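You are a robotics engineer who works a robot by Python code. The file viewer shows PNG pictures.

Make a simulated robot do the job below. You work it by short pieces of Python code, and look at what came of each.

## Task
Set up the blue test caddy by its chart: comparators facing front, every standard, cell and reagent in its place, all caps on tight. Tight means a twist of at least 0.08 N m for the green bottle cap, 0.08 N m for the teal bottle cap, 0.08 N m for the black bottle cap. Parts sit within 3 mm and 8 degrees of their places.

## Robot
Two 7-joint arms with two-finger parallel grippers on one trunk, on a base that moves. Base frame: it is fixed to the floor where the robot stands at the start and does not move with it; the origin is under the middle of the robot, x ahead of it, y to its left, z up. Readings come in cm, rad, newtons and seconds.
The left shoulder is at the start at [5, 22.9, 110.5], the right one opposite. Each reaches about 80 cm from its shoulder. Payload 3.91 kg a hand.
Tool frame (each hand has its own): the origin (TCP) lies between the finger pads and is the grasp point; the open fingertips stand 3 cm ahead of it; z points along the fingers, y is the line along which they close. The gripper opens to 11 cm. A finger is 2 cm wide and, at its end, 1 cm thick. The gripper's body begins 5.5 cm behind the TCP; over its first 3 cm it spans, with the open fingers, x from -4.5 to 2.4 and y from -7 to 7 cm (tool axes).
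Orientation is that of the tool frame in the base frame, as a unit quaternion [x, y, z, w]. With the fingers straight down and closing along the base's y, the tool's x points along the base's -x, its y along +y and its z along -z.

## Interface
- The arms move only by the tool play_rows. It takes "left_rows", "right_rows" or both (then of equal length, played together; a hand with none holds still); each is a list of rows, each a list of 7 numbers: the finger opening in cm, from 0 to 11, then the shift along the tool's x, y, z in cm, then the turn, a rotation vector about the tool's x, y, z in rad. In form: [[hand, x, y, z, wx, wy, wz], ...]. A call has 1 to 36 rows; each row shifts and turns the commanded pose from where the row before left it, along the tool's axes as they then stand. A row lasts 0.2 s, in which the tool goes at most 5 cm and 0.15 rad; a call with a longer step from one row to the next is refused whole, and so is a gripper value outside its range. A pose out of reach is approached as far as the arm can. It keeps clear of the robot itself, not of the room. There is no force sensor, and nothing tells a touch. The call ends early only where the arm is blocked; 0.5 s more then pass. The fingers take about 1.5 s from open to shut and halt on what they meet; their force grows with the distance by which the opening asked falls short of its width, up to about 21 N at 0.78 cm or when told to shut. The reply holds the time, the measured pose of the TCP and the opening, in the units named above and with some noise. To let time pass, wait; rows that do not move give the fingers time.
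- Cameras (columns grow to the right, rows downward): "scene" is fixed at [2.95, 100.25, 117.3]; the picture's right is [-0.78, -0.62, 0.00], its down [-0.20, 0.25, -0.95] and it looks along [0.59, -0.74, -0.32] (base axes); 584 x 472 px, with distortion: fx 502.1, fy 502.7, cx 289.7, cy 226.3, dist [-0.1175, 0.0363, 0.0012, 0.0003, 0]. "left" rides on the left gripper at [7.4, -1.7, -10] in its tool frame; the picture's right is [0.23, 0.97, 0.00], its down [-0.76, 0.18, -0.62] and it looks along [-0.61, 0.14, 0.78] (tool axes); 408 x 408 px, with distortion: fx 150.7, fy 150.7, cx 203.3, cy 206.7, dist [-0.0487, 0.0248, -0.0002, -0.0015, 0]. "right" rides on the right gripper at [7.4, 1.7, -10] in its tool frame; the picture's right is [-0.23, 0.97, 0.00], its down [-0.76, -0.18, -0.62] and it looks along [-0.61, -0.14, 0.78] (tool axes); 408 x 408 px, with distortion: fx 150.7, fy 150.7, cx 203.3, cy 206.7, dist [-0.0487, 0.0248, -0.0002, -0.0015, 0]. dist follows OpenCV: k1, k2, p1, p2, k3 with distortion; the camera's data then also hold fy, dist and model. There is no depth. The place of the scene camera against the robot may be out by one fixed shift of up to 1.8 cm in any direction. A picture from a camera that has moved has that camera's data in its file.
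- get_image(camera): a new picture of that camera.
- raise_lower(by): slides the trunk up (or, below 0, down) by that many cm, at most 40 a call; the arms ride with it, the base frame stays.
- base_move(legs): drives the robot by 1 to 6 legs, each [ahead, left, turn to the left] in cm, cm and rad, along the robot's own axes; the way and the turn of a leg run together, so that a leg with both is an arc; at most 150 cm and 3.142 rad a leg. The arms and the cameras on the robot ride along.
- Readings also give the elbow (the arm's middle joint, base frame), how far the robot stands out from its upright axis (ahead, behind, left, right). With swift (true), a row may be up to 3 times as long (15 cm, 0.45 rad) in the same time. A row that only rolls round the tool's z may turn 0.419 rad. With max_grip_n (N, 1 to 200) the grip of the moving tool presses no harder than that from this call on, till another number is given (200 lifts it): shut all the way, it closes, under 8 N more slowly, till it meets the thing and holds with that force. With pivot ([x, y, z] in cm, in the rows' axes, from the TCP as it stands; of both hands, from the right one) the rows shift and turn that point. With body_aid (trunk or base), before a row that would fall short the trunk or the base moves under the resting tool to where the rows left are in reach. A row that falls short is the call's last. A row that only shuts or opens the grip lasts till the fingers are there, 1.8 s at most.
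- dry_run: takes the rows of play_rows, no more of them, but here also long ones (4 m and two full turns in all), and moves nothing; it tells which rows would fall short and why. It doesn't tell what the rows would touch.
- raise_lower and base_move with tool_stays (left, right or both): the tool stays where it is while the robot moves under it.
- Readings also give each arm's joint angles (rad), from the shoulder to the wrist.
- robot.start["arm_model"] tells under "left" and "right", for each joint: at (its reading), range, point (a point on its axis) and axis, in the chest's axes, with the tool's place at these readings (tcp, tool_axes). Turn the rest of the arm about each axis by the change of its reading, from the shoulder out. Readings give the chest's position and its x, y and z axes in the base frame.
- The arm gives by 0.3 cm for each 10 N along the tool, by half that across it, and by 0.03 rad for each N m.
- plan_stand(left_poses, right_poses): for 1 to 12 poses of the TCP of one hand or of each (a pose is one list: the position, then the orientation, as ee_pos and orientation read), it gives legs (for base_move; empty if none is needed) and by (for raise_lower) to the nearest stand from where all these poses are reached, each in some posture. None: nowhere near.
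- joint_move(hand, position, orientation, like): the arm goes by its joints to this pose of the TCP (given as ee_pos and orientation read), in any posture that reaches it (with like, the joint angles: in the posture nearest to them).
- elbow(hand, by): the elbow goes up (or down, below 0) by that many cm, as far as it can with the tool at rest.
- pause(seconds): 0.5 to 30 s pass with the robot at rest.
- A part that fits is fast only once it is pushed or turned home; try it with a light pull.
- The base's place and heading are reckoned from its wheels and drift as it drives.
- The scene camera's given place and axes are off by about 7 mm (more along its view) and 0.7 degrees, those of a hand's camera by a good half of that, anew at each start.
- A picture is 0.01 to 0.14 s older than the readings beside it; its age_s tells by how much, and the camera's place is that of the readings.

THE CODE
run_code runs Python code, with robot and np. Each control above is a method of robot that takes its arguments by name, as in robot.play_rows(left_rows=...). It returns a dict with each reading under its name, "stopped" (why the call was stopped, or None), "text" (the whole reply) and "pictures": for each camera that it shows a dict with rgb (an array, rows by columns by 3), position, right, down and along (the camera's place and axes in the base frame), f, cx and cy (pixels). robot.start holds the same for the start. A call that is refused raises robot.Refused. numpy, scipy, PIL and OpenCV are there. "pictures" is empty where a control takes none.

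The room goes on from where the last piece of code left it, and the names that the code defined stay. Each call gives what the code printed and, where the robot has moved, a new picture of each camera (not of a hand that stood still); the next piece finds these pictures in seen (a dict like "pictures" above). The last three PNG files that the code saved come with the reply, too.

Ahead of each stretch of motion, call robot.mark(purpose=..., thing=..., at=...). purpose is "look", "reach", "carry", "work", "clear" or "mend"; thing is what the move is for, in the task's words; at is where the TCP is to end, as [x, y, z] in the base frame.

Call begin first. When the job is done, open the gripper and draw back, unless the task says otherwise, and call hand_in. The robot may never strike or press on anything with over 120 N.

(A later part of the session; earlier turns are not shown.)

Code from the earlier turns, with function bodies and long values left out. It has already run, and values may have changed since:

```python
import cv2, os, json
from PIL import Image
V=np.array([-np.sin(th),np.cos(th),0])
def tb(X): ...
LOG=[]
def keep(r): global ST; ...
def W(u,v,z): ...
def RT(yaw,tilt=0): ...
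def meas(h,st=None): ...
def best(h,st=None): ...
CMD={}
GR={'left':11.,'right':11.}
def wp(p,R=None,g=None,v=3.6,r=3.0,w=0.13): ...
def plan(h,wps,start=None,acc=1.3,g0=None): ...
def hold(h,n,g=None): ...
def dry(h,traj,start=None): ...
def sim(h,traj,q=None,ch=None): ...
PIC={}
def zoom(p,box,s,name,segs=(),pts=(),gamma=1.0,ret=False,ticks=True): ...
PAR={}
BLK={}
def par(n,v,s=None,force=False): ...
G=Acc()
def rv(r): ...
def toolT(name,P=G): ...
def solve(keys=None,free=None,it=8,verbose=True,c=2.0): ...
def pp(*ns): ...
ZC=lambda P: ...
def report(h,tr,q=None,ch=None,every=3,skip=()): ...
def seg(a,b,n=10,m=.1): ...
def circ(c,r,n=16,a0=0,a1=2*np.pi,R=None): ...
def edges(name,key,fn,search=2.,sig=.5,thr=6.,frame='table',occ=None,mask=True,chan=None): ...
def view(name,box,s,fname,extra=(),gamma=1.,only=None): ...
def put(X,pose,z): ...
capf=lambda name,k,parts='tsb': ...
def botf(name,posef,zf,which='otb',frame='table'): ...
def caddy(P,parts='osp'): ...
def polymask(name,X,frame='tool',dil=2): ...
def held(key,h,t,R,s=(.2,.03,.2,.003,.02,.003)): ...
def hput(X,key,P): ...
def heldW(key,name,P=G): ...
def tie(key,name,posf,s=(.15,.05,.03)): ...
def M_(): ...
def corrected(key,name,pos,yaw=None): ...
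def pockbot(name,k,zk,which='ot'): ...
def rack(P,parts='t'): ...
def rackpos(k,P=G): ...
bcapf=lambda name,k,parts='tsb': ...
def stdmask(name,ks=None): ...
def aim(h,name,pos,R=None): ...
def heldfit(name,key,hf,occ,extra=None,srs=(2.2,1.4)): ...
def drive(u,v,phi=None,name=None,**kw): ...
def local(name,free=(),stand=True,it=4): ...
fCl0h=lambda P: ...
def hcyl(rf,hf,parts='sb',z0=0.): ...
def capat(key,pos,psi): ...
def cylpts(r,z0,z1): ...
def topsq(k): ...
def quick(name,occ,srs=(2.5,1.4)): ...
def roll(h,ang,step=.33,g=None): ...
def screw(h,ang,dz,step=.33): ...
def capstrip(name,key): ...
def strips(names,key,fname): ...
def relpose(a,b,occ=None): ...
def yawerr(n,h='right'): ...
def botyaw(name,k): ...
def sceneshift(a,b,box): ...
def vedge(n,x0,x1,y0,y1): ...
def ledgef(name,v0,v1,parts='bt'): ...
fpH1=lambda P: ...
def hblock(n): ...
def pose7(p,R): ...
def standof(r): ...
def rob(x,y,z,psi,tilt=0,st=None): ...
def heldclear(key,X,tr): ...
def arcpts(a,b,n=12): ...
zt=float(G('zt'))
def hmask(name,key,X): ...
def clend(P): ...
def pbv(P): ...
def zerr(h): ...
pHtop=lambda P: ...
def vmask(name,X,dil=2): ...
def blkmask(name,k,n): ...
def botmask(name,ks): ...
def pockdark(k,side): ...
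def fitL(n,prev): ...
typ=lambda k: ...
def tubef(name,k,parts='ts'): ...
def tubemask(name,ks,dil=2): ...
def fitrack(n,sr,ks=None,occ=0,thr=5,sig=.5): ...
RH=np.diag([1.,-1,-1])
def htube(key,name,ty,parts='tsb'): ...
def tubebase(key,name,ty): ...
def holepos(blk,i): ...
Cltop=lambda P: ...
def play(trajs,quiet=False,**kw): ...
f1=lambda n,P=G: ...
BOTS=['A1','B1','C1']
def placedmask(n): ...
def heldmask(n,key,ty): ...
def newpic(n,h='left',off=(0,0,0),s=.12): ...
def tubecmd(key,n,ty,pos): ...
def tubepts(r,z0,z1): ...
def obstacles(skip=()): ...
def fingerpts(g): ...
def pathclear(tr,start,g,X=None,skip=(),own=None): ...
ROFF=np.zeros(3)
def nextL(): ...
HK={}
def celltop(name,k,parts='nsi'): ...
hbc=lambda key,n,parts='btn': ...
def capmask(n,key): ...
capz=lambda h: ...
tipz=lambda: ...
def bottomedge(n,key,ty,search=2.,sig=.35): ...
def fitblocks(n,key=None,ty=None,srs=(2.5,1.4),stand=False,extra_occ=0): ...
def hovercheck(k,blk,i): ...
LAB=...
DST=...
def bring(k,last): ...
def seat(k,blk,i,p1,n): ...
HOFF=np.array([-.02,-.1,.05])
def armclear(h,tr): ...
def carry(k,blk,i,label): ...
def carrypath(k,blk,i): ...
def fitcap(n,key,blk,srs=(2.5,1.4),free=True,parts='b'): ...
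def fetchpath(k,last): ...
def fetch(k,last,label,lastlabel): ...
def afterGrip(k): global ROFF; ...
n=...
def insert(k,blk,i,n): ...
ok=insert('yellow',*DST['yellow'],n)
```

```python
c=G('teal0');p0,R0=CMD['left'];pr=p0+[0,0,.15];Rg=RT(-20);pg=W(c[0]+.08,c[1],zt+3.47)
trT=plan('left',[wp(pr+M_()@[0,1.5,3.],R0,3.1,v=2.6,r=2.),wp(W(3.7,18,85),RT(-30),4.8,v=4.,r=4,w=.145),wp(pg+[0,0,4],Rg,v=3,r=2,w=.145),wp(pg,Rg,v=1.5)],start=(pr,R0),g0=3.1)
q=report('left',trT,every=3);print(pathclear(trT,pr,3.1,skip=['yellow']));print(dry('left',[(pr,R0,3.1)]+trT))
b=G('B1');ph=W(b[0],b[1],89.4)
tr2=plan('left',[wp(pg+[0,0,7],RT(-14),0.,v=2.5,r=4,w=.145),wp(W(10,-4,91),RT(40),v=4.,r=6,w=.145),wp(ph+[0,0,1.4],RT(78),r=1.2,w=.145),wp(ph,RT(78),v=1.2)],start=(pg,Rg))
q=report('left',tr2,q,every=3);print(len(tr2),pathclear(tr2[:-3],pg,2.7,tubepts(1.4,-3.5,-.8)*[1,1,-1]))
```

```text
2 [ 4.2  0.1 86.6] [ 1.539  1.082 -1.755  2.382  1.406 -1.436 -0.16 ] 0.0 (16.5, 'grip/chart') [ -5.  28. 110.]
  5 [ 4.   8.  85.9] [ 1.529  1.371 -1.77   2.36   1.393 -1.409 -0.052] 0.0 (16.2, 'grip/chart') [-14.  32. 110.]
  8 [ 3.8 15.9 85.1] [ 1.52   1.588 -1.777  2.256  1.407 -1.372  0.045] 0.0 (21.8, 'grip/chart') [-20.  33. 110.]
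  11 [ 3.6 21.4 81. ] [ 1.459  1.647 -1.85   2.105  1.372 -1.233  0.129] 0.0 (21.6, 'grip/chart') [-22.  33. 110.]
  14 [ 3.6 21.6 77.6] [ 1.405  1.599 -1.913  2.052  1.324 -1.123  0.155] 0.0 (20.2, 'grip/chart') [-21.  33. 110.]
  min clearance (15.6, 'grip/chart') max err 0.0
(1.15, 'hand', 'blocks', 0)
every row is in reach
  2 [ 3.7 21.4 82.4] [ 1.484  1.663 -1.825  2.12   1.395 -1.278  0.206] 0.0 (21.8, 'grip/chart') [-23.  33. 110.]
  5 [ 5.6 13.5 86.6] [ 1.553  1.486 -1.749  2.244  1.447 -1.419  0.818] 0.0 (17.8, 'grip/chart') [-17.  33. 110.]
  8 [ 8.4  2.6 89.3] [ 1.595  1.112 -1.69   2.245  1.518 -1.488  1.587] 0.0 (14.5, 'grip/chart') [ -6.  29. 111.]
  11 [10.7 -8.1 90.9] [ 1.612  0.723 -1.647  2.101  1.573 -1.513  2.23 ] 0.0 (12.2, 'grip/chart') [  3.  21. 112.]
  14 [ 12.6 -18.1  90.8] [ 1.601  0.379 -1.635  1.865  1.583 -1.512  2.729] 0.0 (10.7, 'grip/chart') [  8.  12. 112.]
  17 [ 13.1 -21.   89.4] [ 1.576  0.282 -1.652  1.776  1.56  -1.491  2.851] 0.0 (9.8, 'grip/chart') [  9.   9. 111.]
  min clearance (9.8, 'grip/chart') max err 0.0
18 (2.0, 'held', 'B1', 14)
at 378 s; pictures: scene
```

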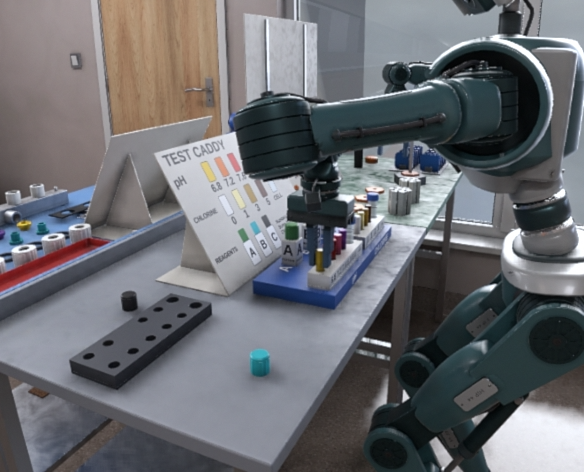

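```python
robot.mark(purpose='clear',thing=LAB['yellow'],at=[float(x) for x in pr]);play({'left':[(pr,R0,0.),(pr,R0,3.1)]},quiet=True)
robot.mark(purpose='reach',thing='teal bottle cap',at=[float(x) for x in pg]);play({'left':trT+[(pg,Rg,0.),(pg,Rg,0.)]},max_grip_n=14)
n=nextL();newpic(n,off=(-.15,.05,-.08))
for sr in (3,1.5):
    print(edges(n,'rack',rack,sr,thr=4),edges(n,'black',capf(n,'black0'),sr),edges(n,'cad',lambda P:caddy(P,'o'),sr,occ=blkmask(n,'pH2',5)|placedmask(n)|botmask(n,BOTS),thr=5))
    ks=[j for j in BLK if j.startswith(n+':')]
    if ks: solve(ks,free=['n_'+n],it=4,verbose=False)
tt,Rt=toolT(n);t=Rt.T@(np.r_[G('teal0'),zt]-tt);print(tt,t,G('n_'+n))
hsc=lambda key,n,parts='bt':hcyl(lambda P:P('cap')[0],lambda P:P('cap')[1],parts)(key,n)
held('hT','left',[t[0],0,t[2]],RH,s=(.15,.02,.06,.003,.005,.003))
for sr in (2.5,1.3):
    print(edges(n,'hT',hsc('hT',n),sr,frame='tool',mask=False,thr=4));solve([n+':hT'],free=['hT'],it=3,verbose=False)
pp('hT');view(n,(160,130,260,230),8,'a.png')
```

```text
left t=383.7 tcp [ 3.684 21.449 77.563] yaw/tilt/roll [-20.3  -0.    0.1] gap 2.69 | err [ 0.073 -0.125  0.013] [ 1.  0. -5.] | elbow [-21.  33. 110.] q [1.316, 1.606, -1.81, 2.063, 1.328, -1.136, 0.152] chest z 110.28
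0 0 10
0 0 10
[ 3.612 21.464 77.399] [0.113 0.071 3.318] [-0.072  0.015 -0.165  0.     0.    -0.   ]
20
19
hT           [ 0.03  -0.022  3.359 -0.    -0.    -0.   ] +- [0.032 0.016 0.046 0.003 0.005 0.003]
at 384 s; pictures: scene, left, a.png
```

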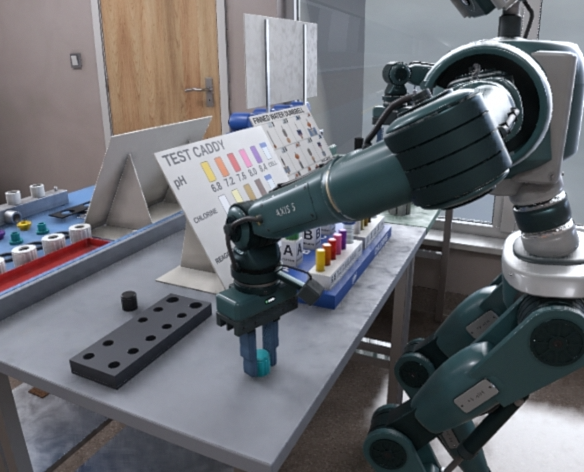

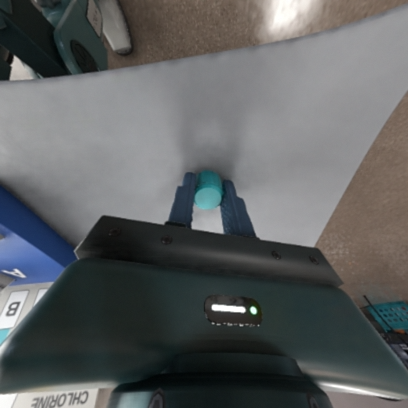

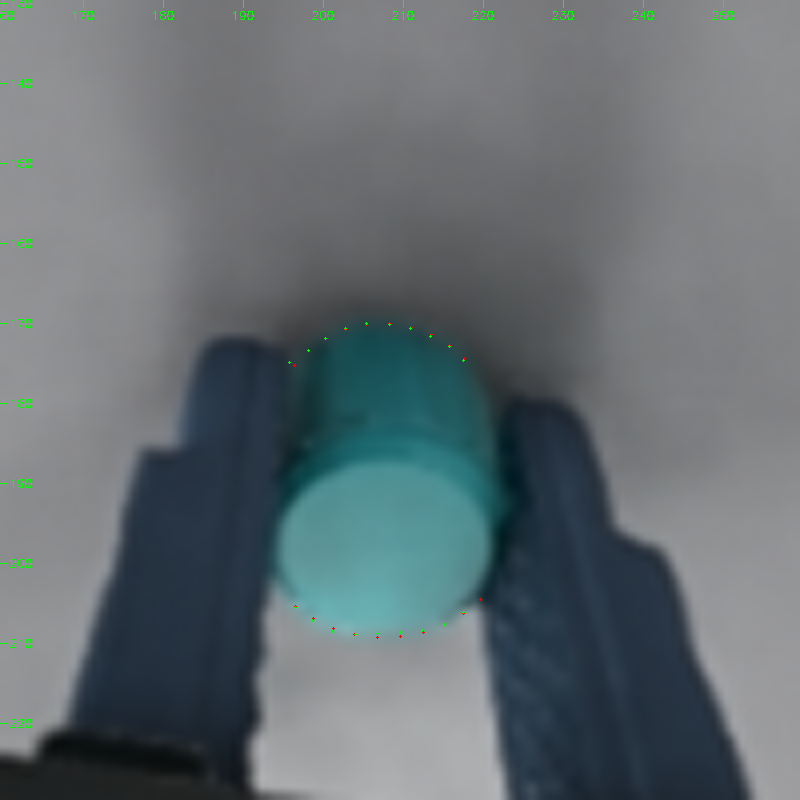

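```python
PAR['hT']['m'][2]=PAR['hT']['v'][2]=3.39
def capcarry(key,bot,psi,via,label):
    p0,R0=CMD['left'];b=G(bot);ph,Rh=capat(key,np.array([b[0],b[1],85.7])-HOFF,psi);Rh=RT(psi)
    tr=plan('left',via+[wp(ph+[0,0,1.4],Rh,r=1.2,w=.145),wp(ph,Rh,v=1.2)])
    cl=pathclear(tr[:-4],p0,2.7,hput(tubepts(1.4,0,2.7),key,G));ac,e=armclear('left',tr);print(cl,ac,e,sim('left',tr)[-1][0]);assert cl[0]>.8 and ac[0]>1.5 and e<.02
    robot.mark(purpose='carry',thing=label,at=[float(x) for x in ph-[0,0,2.9]])
    play({'left':tr+[tr[-1]]*3},max_grip_n=14)
def capcheck(key,bot,off=(-.05,0,-.05)):
    n=nextL();newpic(n,off=off);cm=polymask(n,hput(cylpts(1.42,0,2.75),key,G),'tool',2)
    for sr in (2.5,1.4):
        o=cm|placedmask(n)
        c=[edges(n,'cad',lambda P:caddy(P,'o'),sr,occ=o|botmask(n,BOTS)|blkmask(n,'pH2',5)|blkmask(n,'Cl2',4),thr=5),edges(n,'Cl',Cltop,sr,occ=o|botmask(n,BOTS)),edges(n,'pH',pHtop,sr,occ=o|botmask(n,BOTS)),
           edges(n,key,hsc(key,n,'b'),min(sr,2),frame='tool',mask=False,thr=4)]
        ks=[k for k in BLK if k.startswith(n+':')];solve(ks,free=['n_'+n,key],it=4,verbose=False)
    par('tmpb',G(bot),[.1,.1,.05],force=True)
    f0=botf(n,lambda P:P('tmpb'),lambda P:P('zfl'),'ot');kp=f0(G)[:,0,2]>ZC(G)+.3
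    for sr in (2,1.2):
        c.append(edges(n,'tmpb',lambda P:f0(P)[kp],sr,occ=cm,thr=4));solve([n+':tmpb'],free=['tmpb'],verbose=False)
    b,Rb=heldW(key,n);print(n,c,[round(float(np.sqrt(np.mean(BLK[k](G)**2))),1) for k in ks],'fix',G('n_'+n)[:3],'held',G(key),'\ncap base',b,np.degrees(Rb[:2,2]),'bottle',G(bot),'seen',G('tmpb'),PAR['tmpb']['sd'])
    view(n,(120,70,300,230),6,'a.png');BLK.pop(n+':tmpb',None);return n
p0=CMD['left'][0]
capcarry('hT','B1',77,[wp(p0+[0,0,7],RT(-14),0.,v=2.5,r=4,w=.145),wp(W(10,-4,91),RT(40),v=4.,r=6,w=.145)],'teal bottle cap')
n=capcheck('hT','B1')
```

```text
(2.01, 'held', 'A1', 13) (9.6, 'grip/chart') 0.0 [ 1.519  0.296 -1.582  1.792  1.516 -1.556  2.838]
left t=388.0 tcp [ 13.172 -20.889  89.081] yaw/tilt/roll [77.  -0.1 -0.3] gap 2.69 | err [ 0.052 -0.081 -0.048] [-1. -5. -0.] | elbow [  9.   9. 109.] q [1.51, 0.293, -1.574, 1.789, 1.504, -1.56, 2.836] chest z 110.24
L54 [13, 21, 15, 10, 16, 20] [0.4, 0.5, 0.8, 0.7] fix [-0.184  0.09  -0.115] held [ 0.003  0.003  3.377  0.     0.    -0.   ] 
cap base [ 13.   -20.81  85.59] [-0.258  0.172] bottle [ 13.135 -21.018  -0.02 ] seen [ 13.106 -20.826  -0.009] [0.034 0.022 0.025]
at 388 s; pictures: scene, left, a.png
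```

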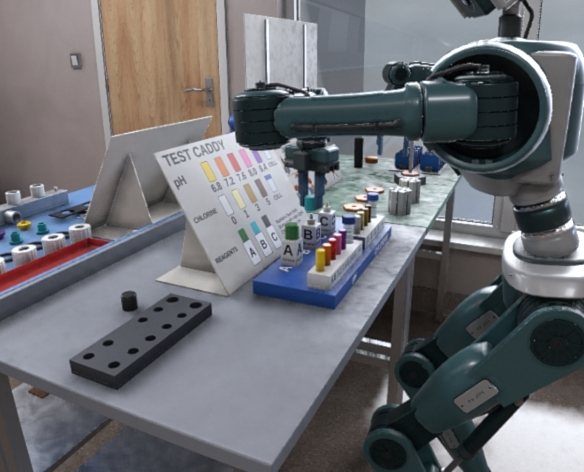

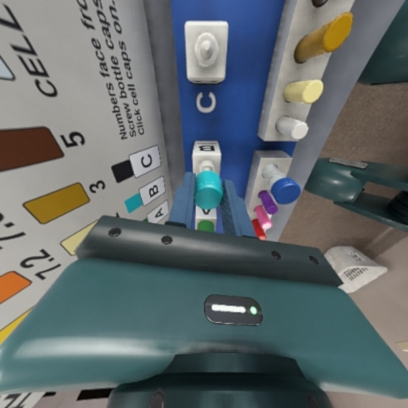

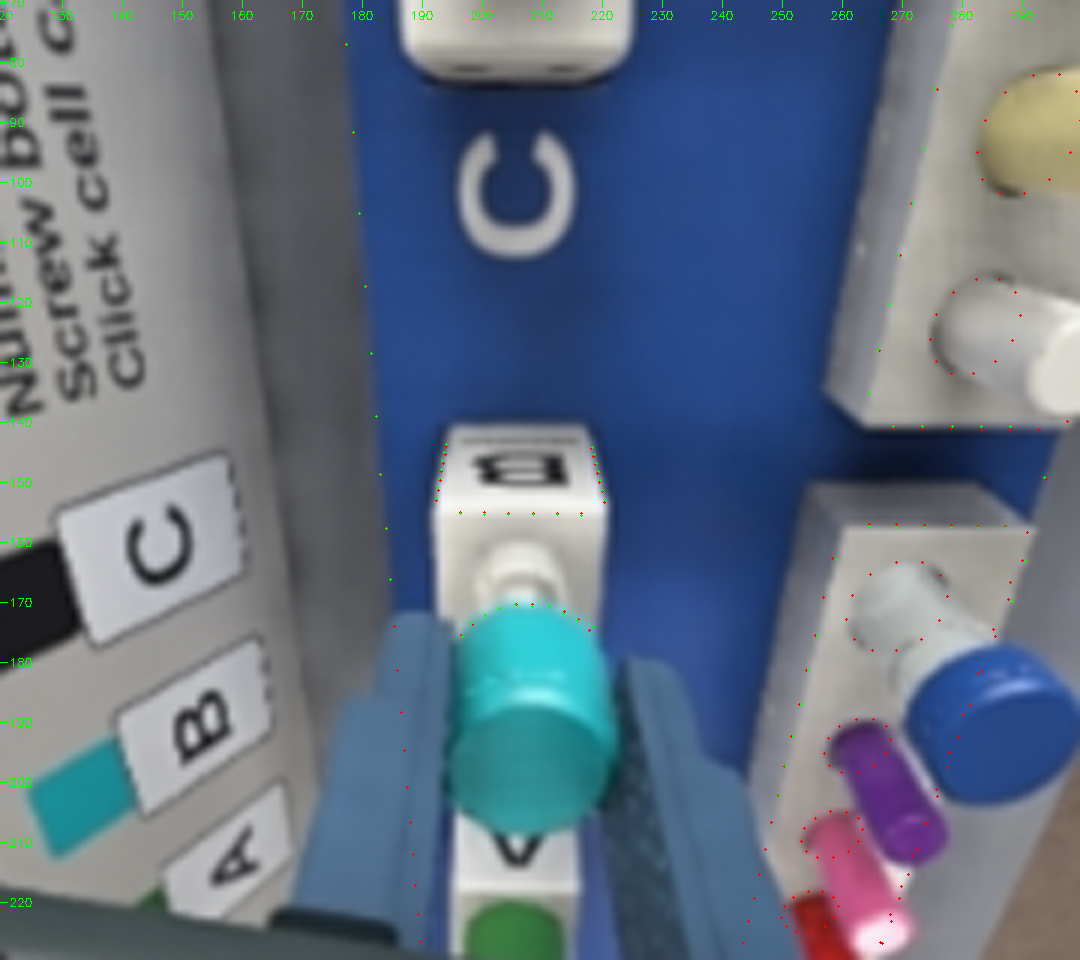

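```python
b=G('B1');ZS=75.25+6.94
X=np.concatenate([circ([b[0],b[1],ZS],.85,24),circ([b[0],b[1],ZS+1.1],.85,24),put(np.concatenate([seg([-1.7,-1.69,z],[1.7,-1.69,z],12) for z in (1.7,6.8)]+[seg([s*1.69,-1.7,6.8],[s*1.69,1.7,6.8],12) for s in (-1,1)]),b,75.25)])
a=view(n,(185,130,230,180),20,None,extra=[(X,'table')],only=['zz'],gamma=1.5)
c1=G('C1');X=np.concatenate([circ([c1[0],c1[1],ZS],.85,24),circ([c1[0],c1[1],ZS+1.1],.85,24),circ([c1[0],c1[1],84.65],.2,8),topsq('C1')(G)])
a2=view(n,(170,10,240,90),12.5,None,extra=[(X,'table')],only=['zz'],gamma=1.5) if False else cv2.resize(view(n,(170,10,240,90),12,None,extra=[(X,'table')],only=['zz'],gamma=1.5),(875,1000))
Image.fromarray(np.hstack([a,a2])).save('a.png')
```

```text
at 388 s; pictures: a.png
```

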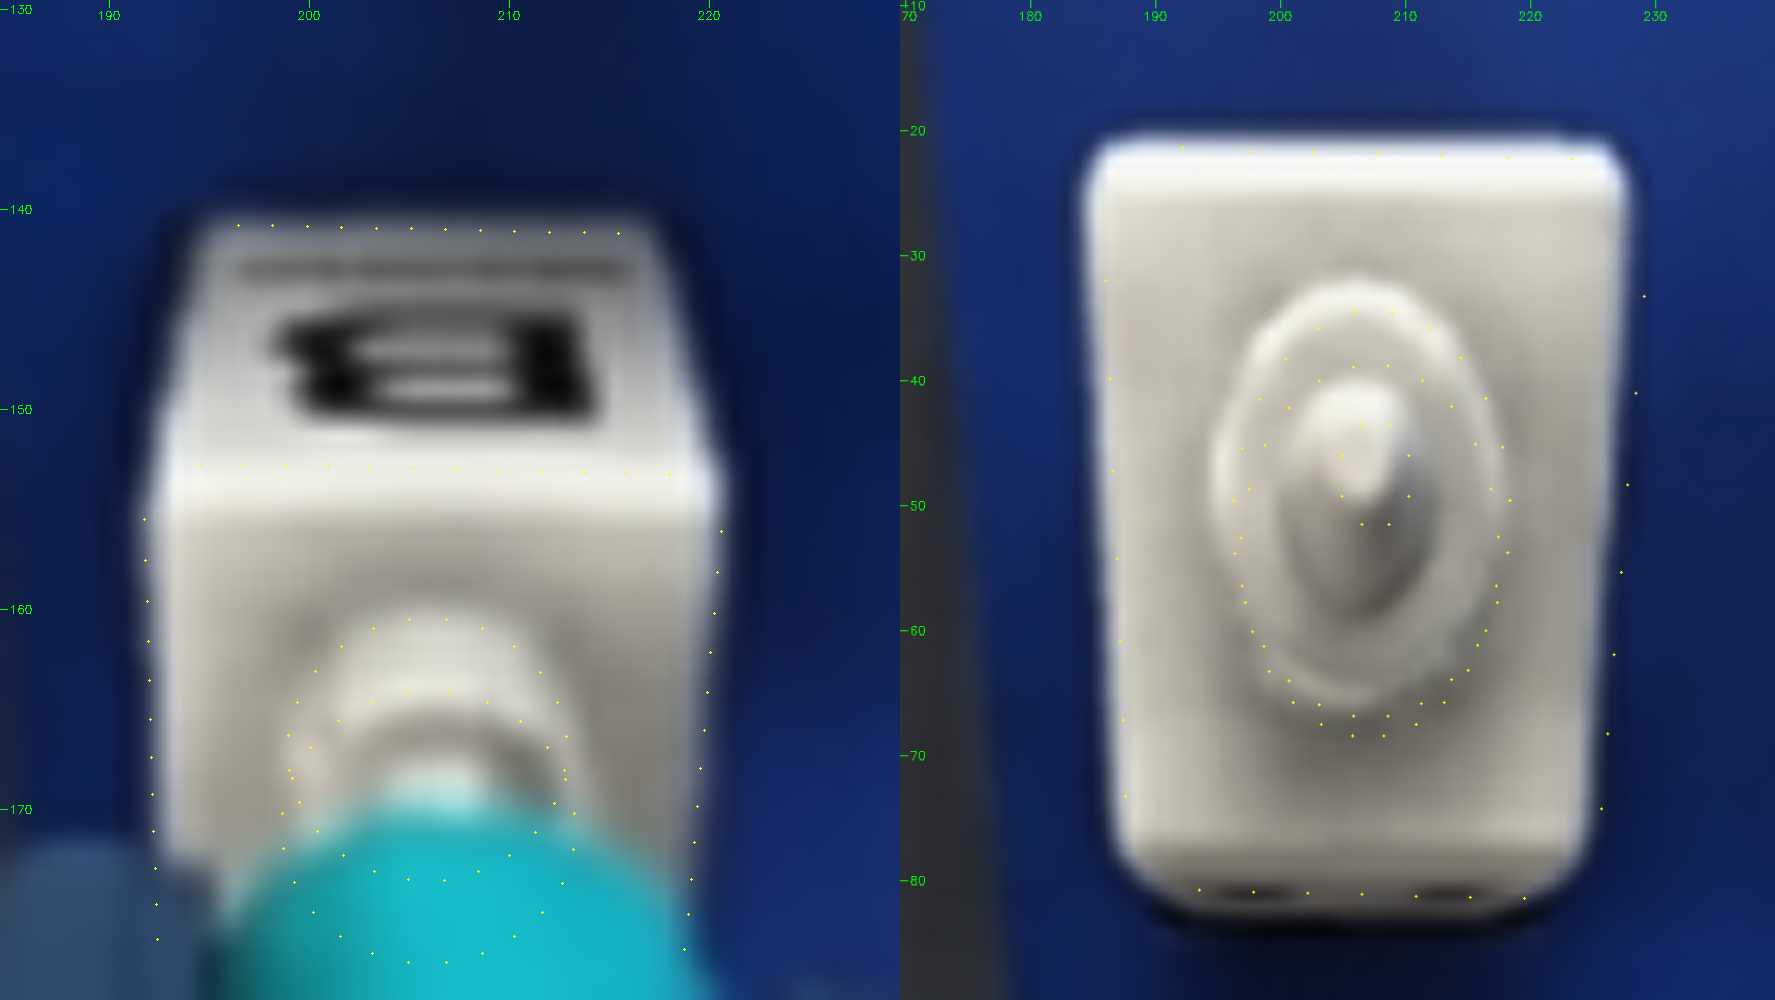

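```python
tg=np.array([13.14,-21.0,ZS+.67]);RS=CMD['left'][1]
p1,_=corrected('hT',n,tg);z0=best('left')[0][2]-heldW('hT',n)[0][2]
play({'left':plan('left',[wp(p1+[0,0,2.],RS,0.,v=.8,r=.3),wp(p1-[0,0,.15],RS,v=.7)])+[(p1-[0,0,.15],RS,0.)]*2});print('cap bottom above shoulder',capz('left')-ZS)
print([l for l in ST['text'].split('\n') if 'allow' in l])
m=nextL();newpic(m,off=G('n_'+n)[:3]);view(m,(160,130,260,230),8,'a.png',extra=[(hsc('hT',m)(G),'tool')])
```

```text
left t=389.5 tcp [ 13.199 -21.089  86.356] yaw/tilt/roll [77.  -0.1 -0.2] gap 2.66 | err [-0.061 -0.092  0.106] [-2. -4.  0.] | elbow [  9.   8. 107.] q [1.477, 0.283, -1.621, 1.768, 1.464, -1.511, 2.831] chest z 110.17
cap bottom above shoulder 0.6742671194463412
["left joints allow a turn about the tool's z of: [5.76, -0.175]"]
at 390 s; pictures: scene, left, a.png
```

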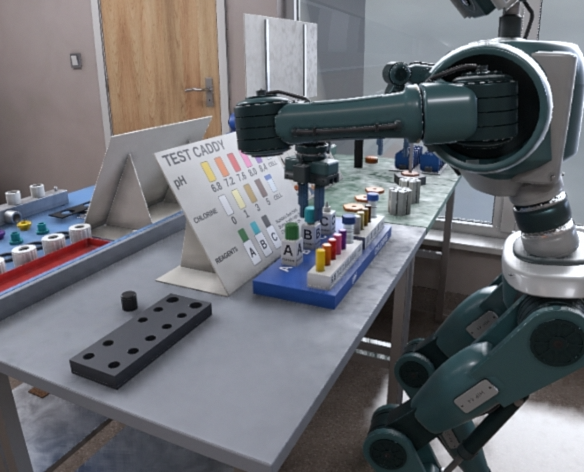

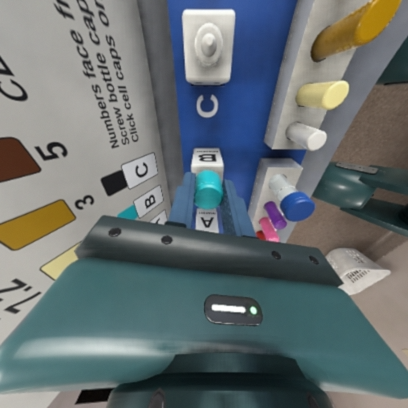

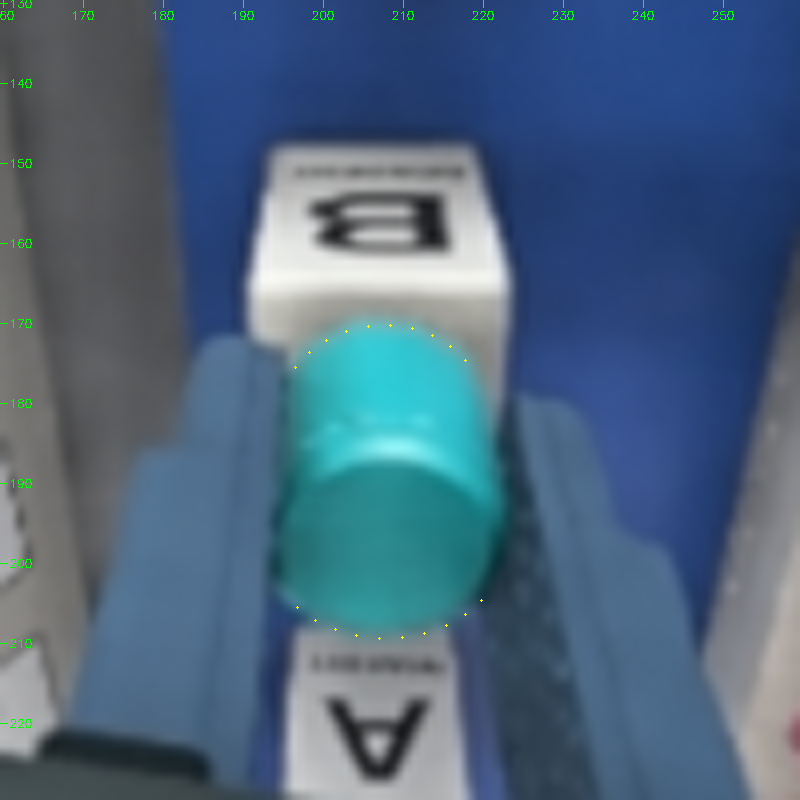

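```python
def screw2(h,parts,step=.36):
    "parts: (angle, sink) pairs; the sink comes with the first small turn of each"
    p,R=CMD[h];a=0;o=[]
    for j,(ang,dz) in enumerate(parts):
        p=p-[0,0,dz];o.append((p,R@rv([0,0,a+.14]),GR[h]));n=int(np.ceil((ang-.14)/step+(.5 if j==len(parts)-1 else 0)));w=np.ones(n)
        if j==len(parts)-1: w[-1]=.5
        o+=[(p,R@rv([0,0,a+.14+x]),GR[h]) for x in np.cumsum(w)/w.sum()*(ang-.14)];a+=ang
    return o
robot.mark(purpose='work',thing='teal bottle cap',at=[float(x) for x in p1-[0,0,.67]])
play({'left':screw2('left',[(2.8,.15),(2.88,.14)])});print('cap bottom above shoulder',capz('left')-ZS)
m=nextL();newpic(m,off=(-.1,0,-.1));view(m,(160,130,260,230),8,'a.png',extra=[(hsc('hT',m)(G),'tool')])
```

```text
left t=393.7 tcp [ 13.298 -21.084  86.111] yaw/tilt/roll [111.6   0.   -0.2] gap 2.66 | err [ 0.037 -0.087  0.151] [ 2. -2.  1.] | elbow [  9.   8. 110.] q [1.571, 0.267, -1.73, 1.761, 1.538, -1.417, -2.841] chest z 110.12
cap bottom above shoulder 0.4288181118274963
at 394 s; pictures: scene, left, a.png
```

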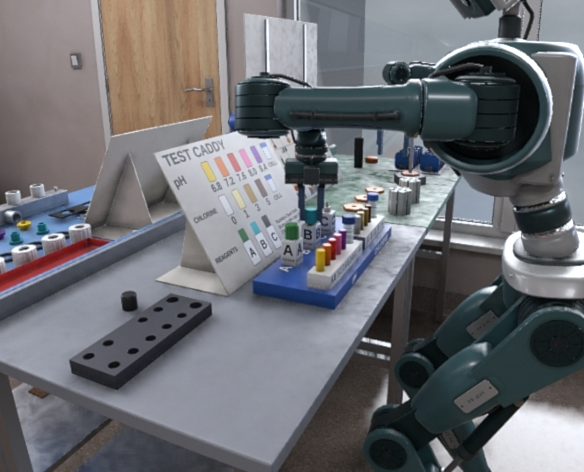

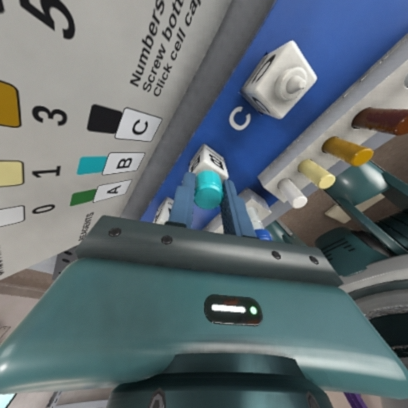

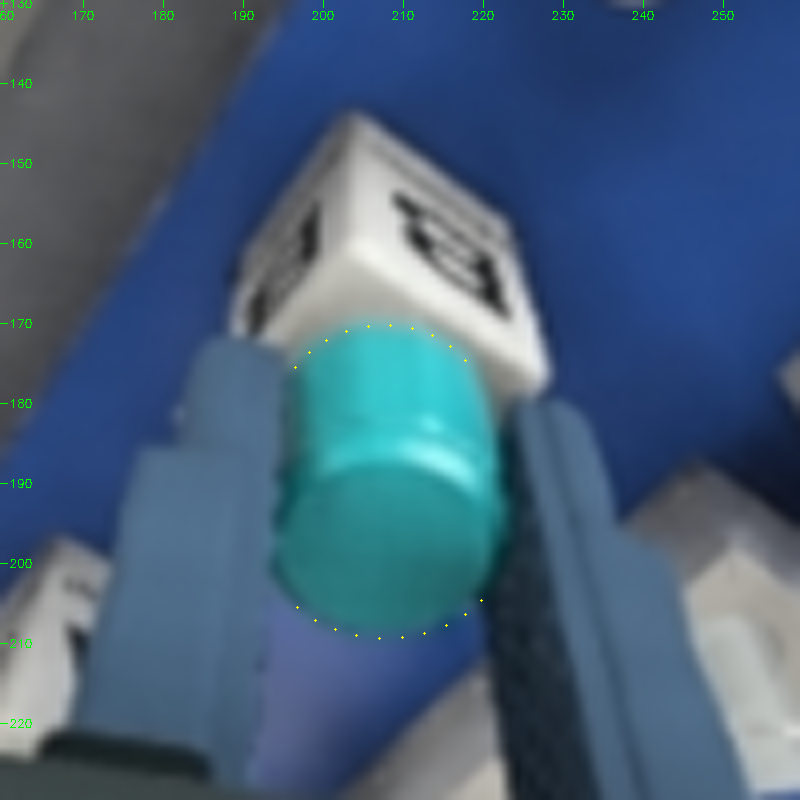

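```python
def regrip(h,back,dz=.12):
    p,R=CMD[h];p=p+[0,0,dz];o=[(p,R,0.),(p,R,3.9)]
    n=int(np.ceil(back/.39))+1;w=np.ones(n);w[0]=w[-1]=.5
    o+=[(p,R@rv([0,0,-x]),3.9) for x in np.cumsum(w)/w.sum()*back];R2=o[-1][1]
    return o+[(p,R2,3.9),(p,R2,0.)]
play({'left':regrip('left',np.radians(330))},max_grip_n=14);print('fingers at',capz('left')-ZS)
play({'left':screw2('left',[(2.8,.25),(2.96,.15)])});print('cap bottom above shoulder',capz('left')-ZS)
m=nextL();newpic(m,off=(-.1,0,-.1));view(m,(160,130,260,230),8,'a.png',extra=[(hsc('hT',m)(G),'tool')])
```

```text
left t=398.7 tcp [ 13.268 -21.071  85.962] yaw/tilt/roll [81.7  0.1 -0.1] gap 2.67 | err [ 0.008 -0.074 -0.118] [ 2. -2.  2.] | elbow [  9.   9. 107.] q [1.478, 0.279, -1.632, 1.763, 1.464, -1.504, 2.911] chest z 110.16
fingers at 0.2804444862843951
left t=402.9 tcp [ 13.33  -21.021  85.777] yaw/tilt/roll [111.5  -0.1  -0.2] gap 2.67 | err [ 0.069 -0.023  0.097] [ 1. -3. -0.] | elbow [  9.   8. 110.] q [1.571, 0.269, -1.74, 1.763, 1.534, -1.405, -2.843] chest z 110.12
cap bottom above shoulder 0.09549374840013058
at 403 s; pictures: scene, left, a.png
```

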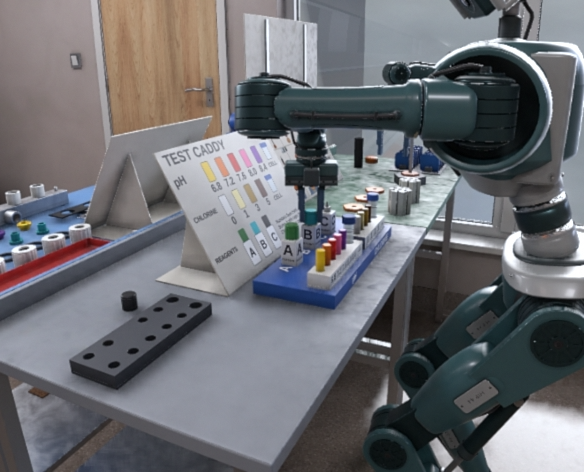

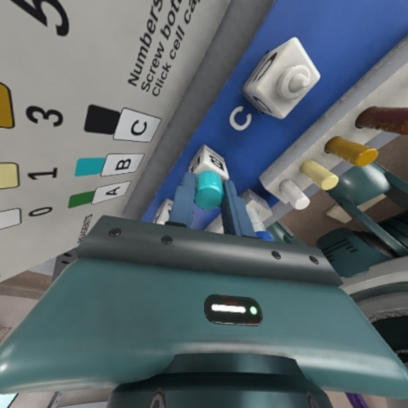

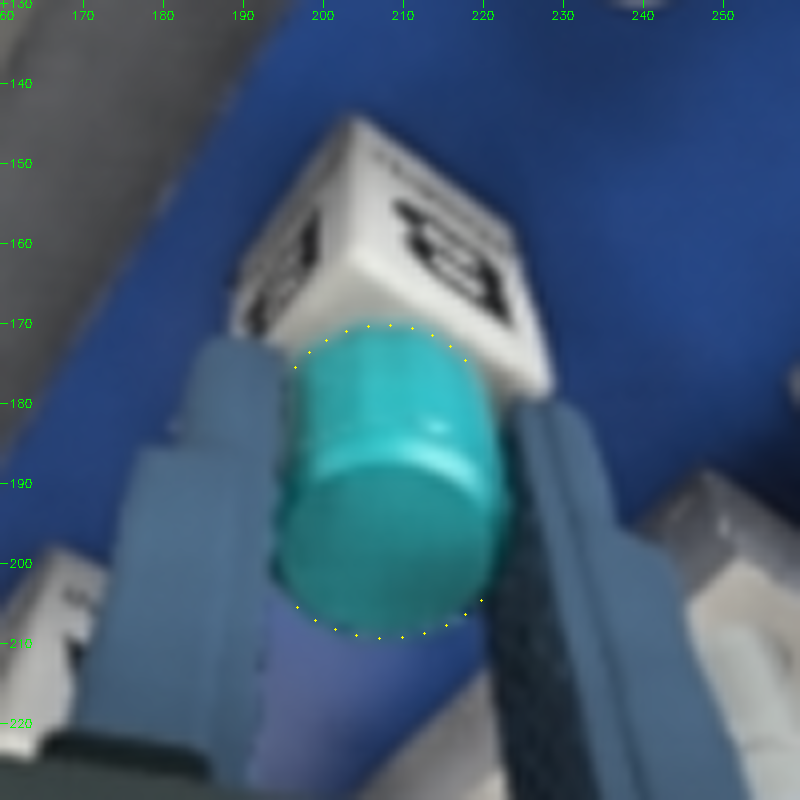

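```python
play({'left':regrip('left',np.radians(330),dz=.15)},max_grip_n=14);print('fingers at',capz('left')-ZS)
ma=nextL();newpic(ma,off=(-.1,0,-.1))
play({'left':screw2('left',[(2.35,.18)],step=.3)+[]});print('cap bottom above shoulder',capz('left')-ZS,ST['left_finger_gap'])
mb=nextL();newpic(mb,off=(-.1,0,-.1))
play({'left':roll('left',np.radians(15),step=.15)+hold('left',0)});print(ST['left_finger_gap'])
mc=nextL();newpic(mc,off=(-.1,0,-.1))
strips([ma,mb,mc],'hT','b.png')
Image.fromarray(np.hstack([zoom(PIC[k],(175,135,245,220),8,None) for k in (ma,mb,mc)])).save('a.png')
```

```text
left t=408.1 tcp [ 13.303 -21.04   85.82 ] yaw/tilt/roll [81.5 -0.1 -0. ] gap 2.67 | err [ 0.042 -0.043 -0.01 ] [-1. -1. -1.] | elbow [  9.   8. 107.] q [1.473, 0.283, -1.634, 1.763, 1.461, -1.499, 2.906] chest z 110.31
fingers at 0.1379102289242553
left t=410.3 tcp [ 13.326 -21.016  85.607] yaw/tilt/roll [-52.8  -0.3   0.1] gap 2.76 | err [ 0.065 -0.019 -0.043] [5. 3. 5.] | elbow [  9.   8. 109.] q [1.524, 0.271, -1.7, 1.754, 1.501, -1.445, 0.565] chest z 110.35
cap bottom above shoulder -0.0751516050008405 2.76
left t=411.2 tcp [ 13.288 -21.     85.567] yaw/tilt/roll [-68.1   0.    0.2] gap 2.72 | err [ 0.028 -0.002 -0.083] [ 2. -3. -1.] | elbow [  9.   8. 109.] q [1.522, 0.274, -1.7, 1.761, 1.494, -1.442, 0.302] chest z 110.34
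2.72
at 411 s; pictures: scene, left, b.png, a.png
```

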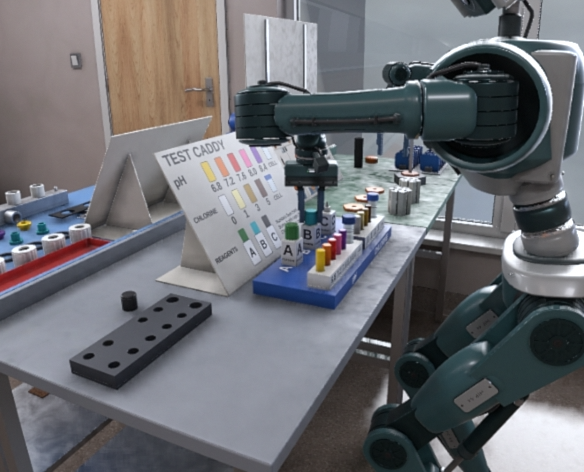

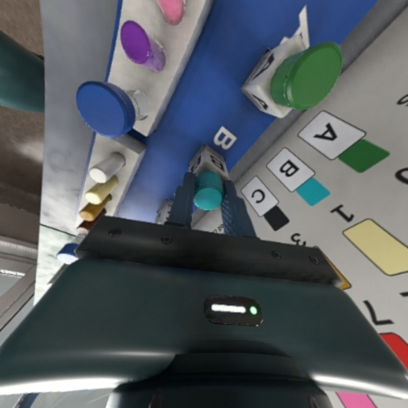

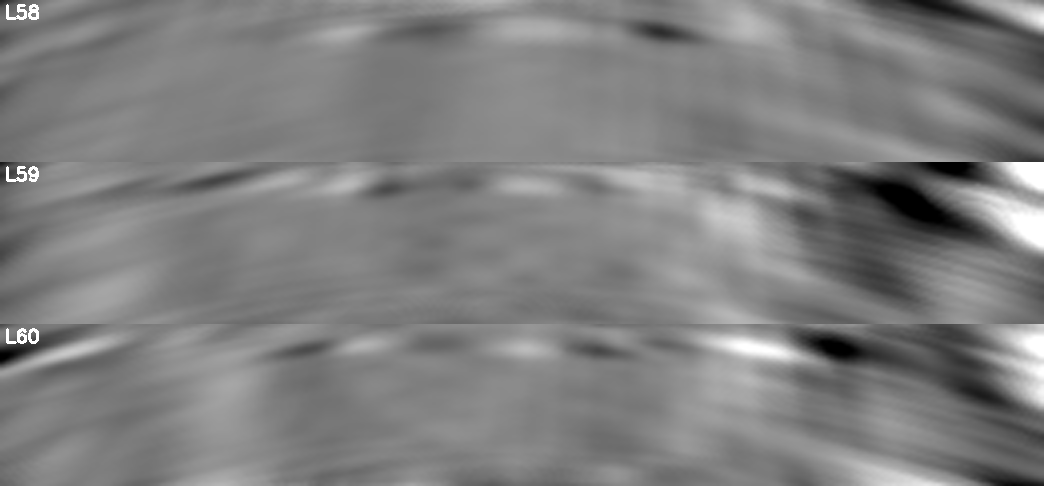

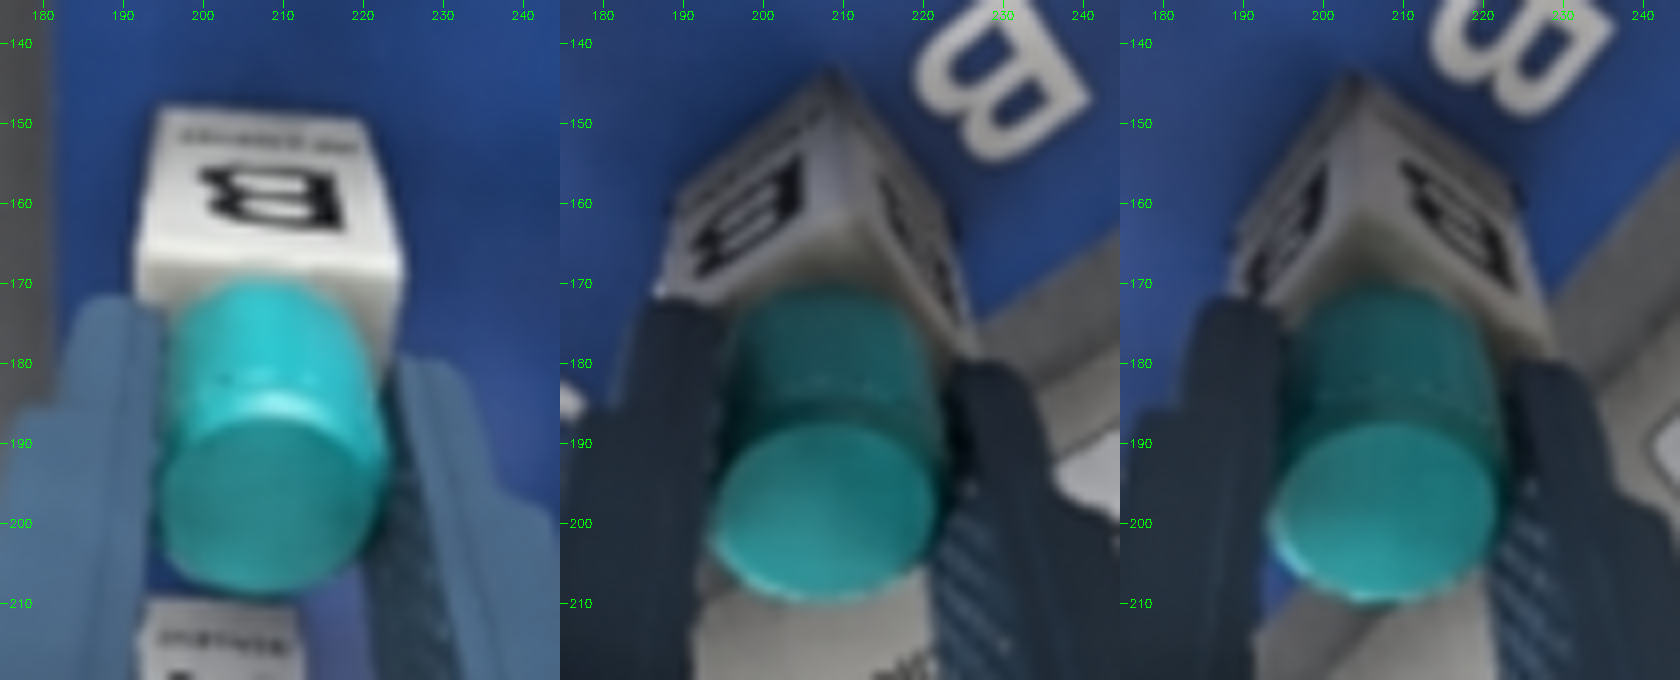

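```python
c=G('black0');p0,R0=CMD['left'];pr=p0+[0,0,.05];Rg=RT(-14);pg=W(*(np.array([c[0],c[1],zt+3.5])-ROFF))
trK=plan('left',[wp(pr+[0,0,4.5],R0,4.,v=2.4,r=2.),wp(W(15,8,90),RT(-35),4.8,v=4.2,r=9,w=.145),wp(pg+[0,0,7],Rg,v=4,r=3,w=.145),wp(pg,Rg,v=1.8)],start=(pr,R0),g0=4.)
q=report('left',trK,every=3);print(pathclear(trK[2:],trK[1][0],4.8));print(dry('left',[(pr,R0,4.)]+trK))
```

```text
2 [ 13.3 -19.9  90. ] [ 1.594  0.314 -1.637  1.799  1.579 -1.508  0.312] 0.0 (9.6, 'grip/chart') [  9.  10. 111.]
  5 [14.  -8.6 90.1] [ 1.604  0.669 -1.651  1.973  1.572 -1.506  0.356] 0.0 (9.0, 'grip/chart') [  4.  20. 111.]
  8 [15.3  3.4 89.9] [ 1.609  1.002 -1.666  1.98   1.564 -1.505  0.278] 0.0 (8.5, 'grip/chart') [ -3.  27. 111.]
  11 [23.6 10.8 87.6] [ 1.565  0.957 -1.678  1.569  1.567 -1.459  0.158] 0.0 (5.1, 'grip/chart') [ -2.  26. 110.]
  14 [33.1 13.9 84.7] [ 1.495  0.668 -1.669  0.933  1.609 -1.418 -0.008] 0.0 (3.7, 'grip/chart') [  4.  20. 108.]
  17 [34.5 14.4 79.9] [ 1.403  0.566 -1.669  0.726  1.617 -1.34  -0.087] 0.0 (5.2, 'grip/chart') [  5.  17. 106.]
  19 [34.5 14.4 77.6] [ 1.363  0.537 -1.669  0.671  1.62  -1.304 -0.113] 0.0 (5.5, 'grip/chart') [  6.  16. 104.]
  min clearance (1.9, 'grip/chart') max err 0.0
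(0.41, 'hand', 'B1', 0)
every row is in reach
at 411 s; pictures: scene
```

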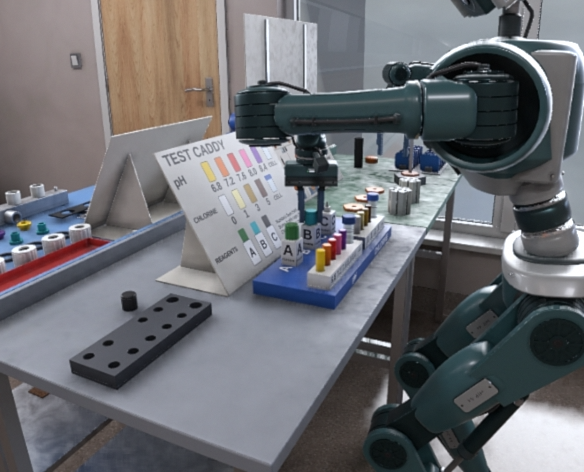

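```python
trK=plan('left',[wp(pr+[0,0,4.8],R0,4.,v=2.4,r=2.),wp(W(16,14,90),RT(-35),4.8,v=4.2,r=10,w=.145),wp(pg+[0,0,7]+V*1.,Rg,v=4,r=3,w=.145),wp(pg,Rg,v=1.8)],start=(pr,R0),g0=4.)
ac,e=armclear('left',trK);print(ac,e,len(trK));assert ac[0]>3.5 and e<.02
robot.mark(purpose='clear',thing='teal bottle cap',at=[float(x) for x in pr]);play({'left':[(pr,R0,0.),(pr,R0,4.)]},quiet=True)
robot.mark(purpose='reach',thing='black bottle cap',at=[float(x) for x in pg]);play({'left':trK+[(pg,Rg,0.),(pg,Rg,0.)]},max_grip_n=14)
n=nextL();newpic(n,off=(-.3,.2,-.1))
for sr in (3,1.5):
    print(edges(n,'rack',lambda P:rack(P,'tB'),sr,thr=4))
    solve([j for j in BLK if j.startswith(n+':')],free=['n_'+n],it=4,verbose=False)
tt,Rt=toolT(n);t=Rt.T@(np.r_[G('black0'),zt]-tt);print(tt,t,G('n_'+n))
held('hK','left',[t[0],0,t[2]],RH,s=(.15,.02,.06,.003,.005,.003))
for sr in (2.5,1.3):
    print(edges(n,'hK',hsc('hK',n),sr,frame='tool',mask=False,thr=4));solve([n+':hK'],free=['hK'],it=3,verbose=False)
pp('hK');view(n,(160,130,260,230),8,'a.png',gamma=.7)
```

```text
(4.0, 'grip/chart') 0.0 21
left t=417.7 tcp [34.51  14.336 77.601] yaw/tilt/roll [-14.2   0.2  -0.1] gap 2.75 | err [ 0.015 -0.015 -0.024] [-2. -4. -3.] | elbow [  5.  16. 105.] q [1.36, 0.538, -1.669, 0.668, 1.623, -1.297, -0.119] chest z 110.49
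31
14
[34.311 14.487 77.519] [-0.022 -0.023  3.439] [-0.199  0.151 -0.082 -0.     0.     0.001]
20
19
hK           [ 0.022 -0.018  3.427 -0.     0.001  0.   ] +- [0.031 0.016 0.046 0.003 0.005 0.003]
at 418 s; pictures: scene, left, a.png
```

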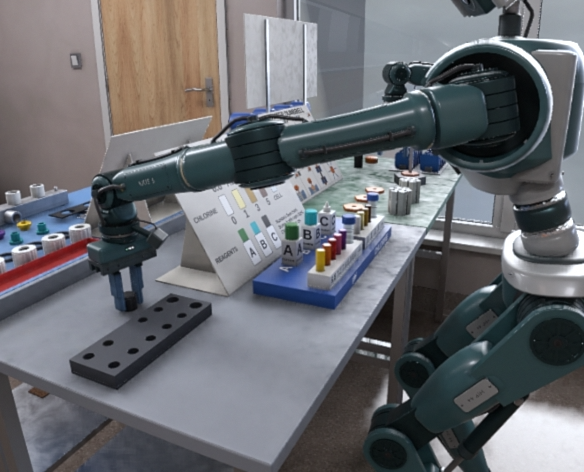

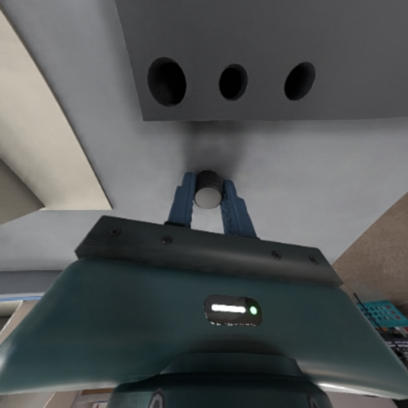

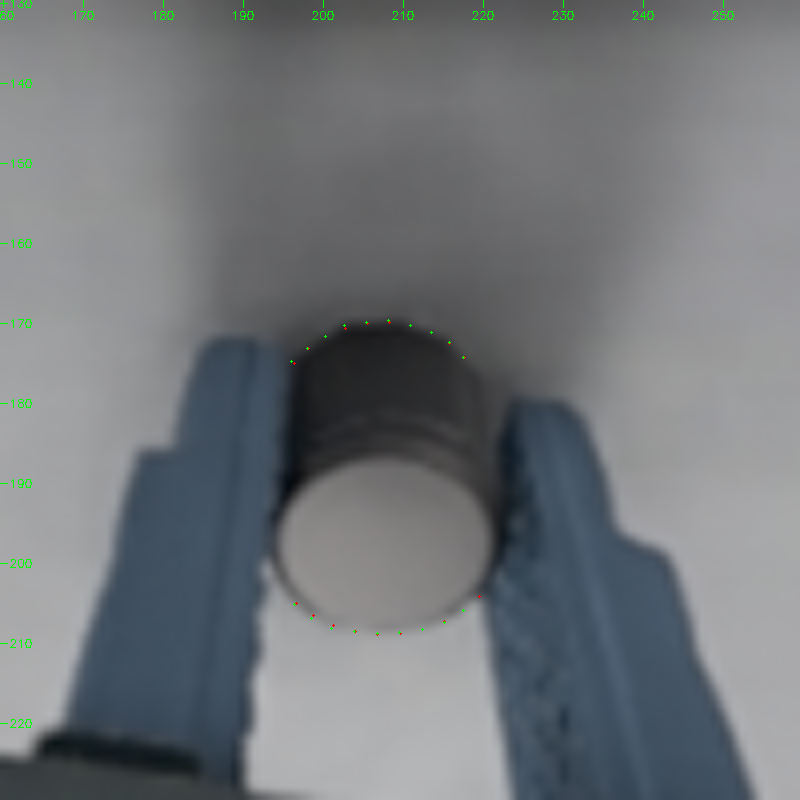

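```python
PAR['C1']['v'][:2]=PAR['C1']['m'][:2]=[13.18,-30.99];HOFF=np.array([-.12,0.,-.12])
p0=CMD['left'][0]
via=[wp(p0+[0,0,7]+V*1.,RT(-14),0.,v=2.5,r=3.5,w=.145),wp(W(14,14,90.5),RT(10),v=4.2,r=10,w=.145)]
for psi in (72,74,76):
    ph=W(13.2,-31,89.2);print(psi,sim('left',plan('left',via+[wp(ph+[0,0,1.4],RT(psi),r=1.2,w=.145),wp(ph,RT(psi),v=1.2)]))[-1][0])
```

```text
72 [ 1.579 -0.038 -1.652  1.481  1.586 -1.49   2.771]
74 [ 1.579 -0.038 -1.652  1.481  1.586 -1.49   2.806]
76 [ 1.579 -0.038 -1.652  1.481  1.586 -1.49   2.841]
at 418 s; pictures: none, as the robot has not moved
```

```python
capcarry('hK','C1',77,via,'black bottle cap')
n=capcheck('hK','C1',off=(-.15,.05,-.1))
b=G('C1')
X=np.concatenate([circ([b[0],b[1],ZS],.85,24),put(np.concatenate([seg([-1.7,-1.69,z],[1.7,-1.69,z],12) for z in (1.7,6.8)]+[seg([s*1.69,-1.7,6.8],[s*1.69,1.7,6.8],12) for s in (-1,1)]),b,75.25)])
view(n,(185,130,230,180),16,'b.png',extra=[(X,'table')],only=['hK'],gamma=1.3)
```

```text
(1.8, 'held', 'A1', 14) (4.5, 'grip/chart') 0.0 [ 1.58  -0.037 -1.652  1.479  1.588 -1.49   2.856]
left t=423.0 tcp [ 13.398 -30.983  89.151] yaw/tilt/roll [77.   0.   0.2] gap 2.75 | err [ 0.112 -0.016 -0.095] [ 0.  4. -1.] | elbow [  9.  -1. 110.] q [1.576, -0.04, -1.646, 1.47, 1.588, -1.499, 2.848] chest z 110.32
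L62 [21, 30, 4, 10, 17, 20] [0.7, 0.7, 0.4, 0.3] fix [-0.176  0.018 -0.052] held [ 0.002 -0.007  3.45  -0.    -0.    -0.   ] 
cap base [ 13.216 -30.964  85.649] [ 0.224 -0.068] bottle [ 13.18 -30.99  -0.02] seen [ 13.207 -30.874  -0.006] [0.034 0.022 0.024]
at 423 s; pictures: scene, left, a.png, b.png
```

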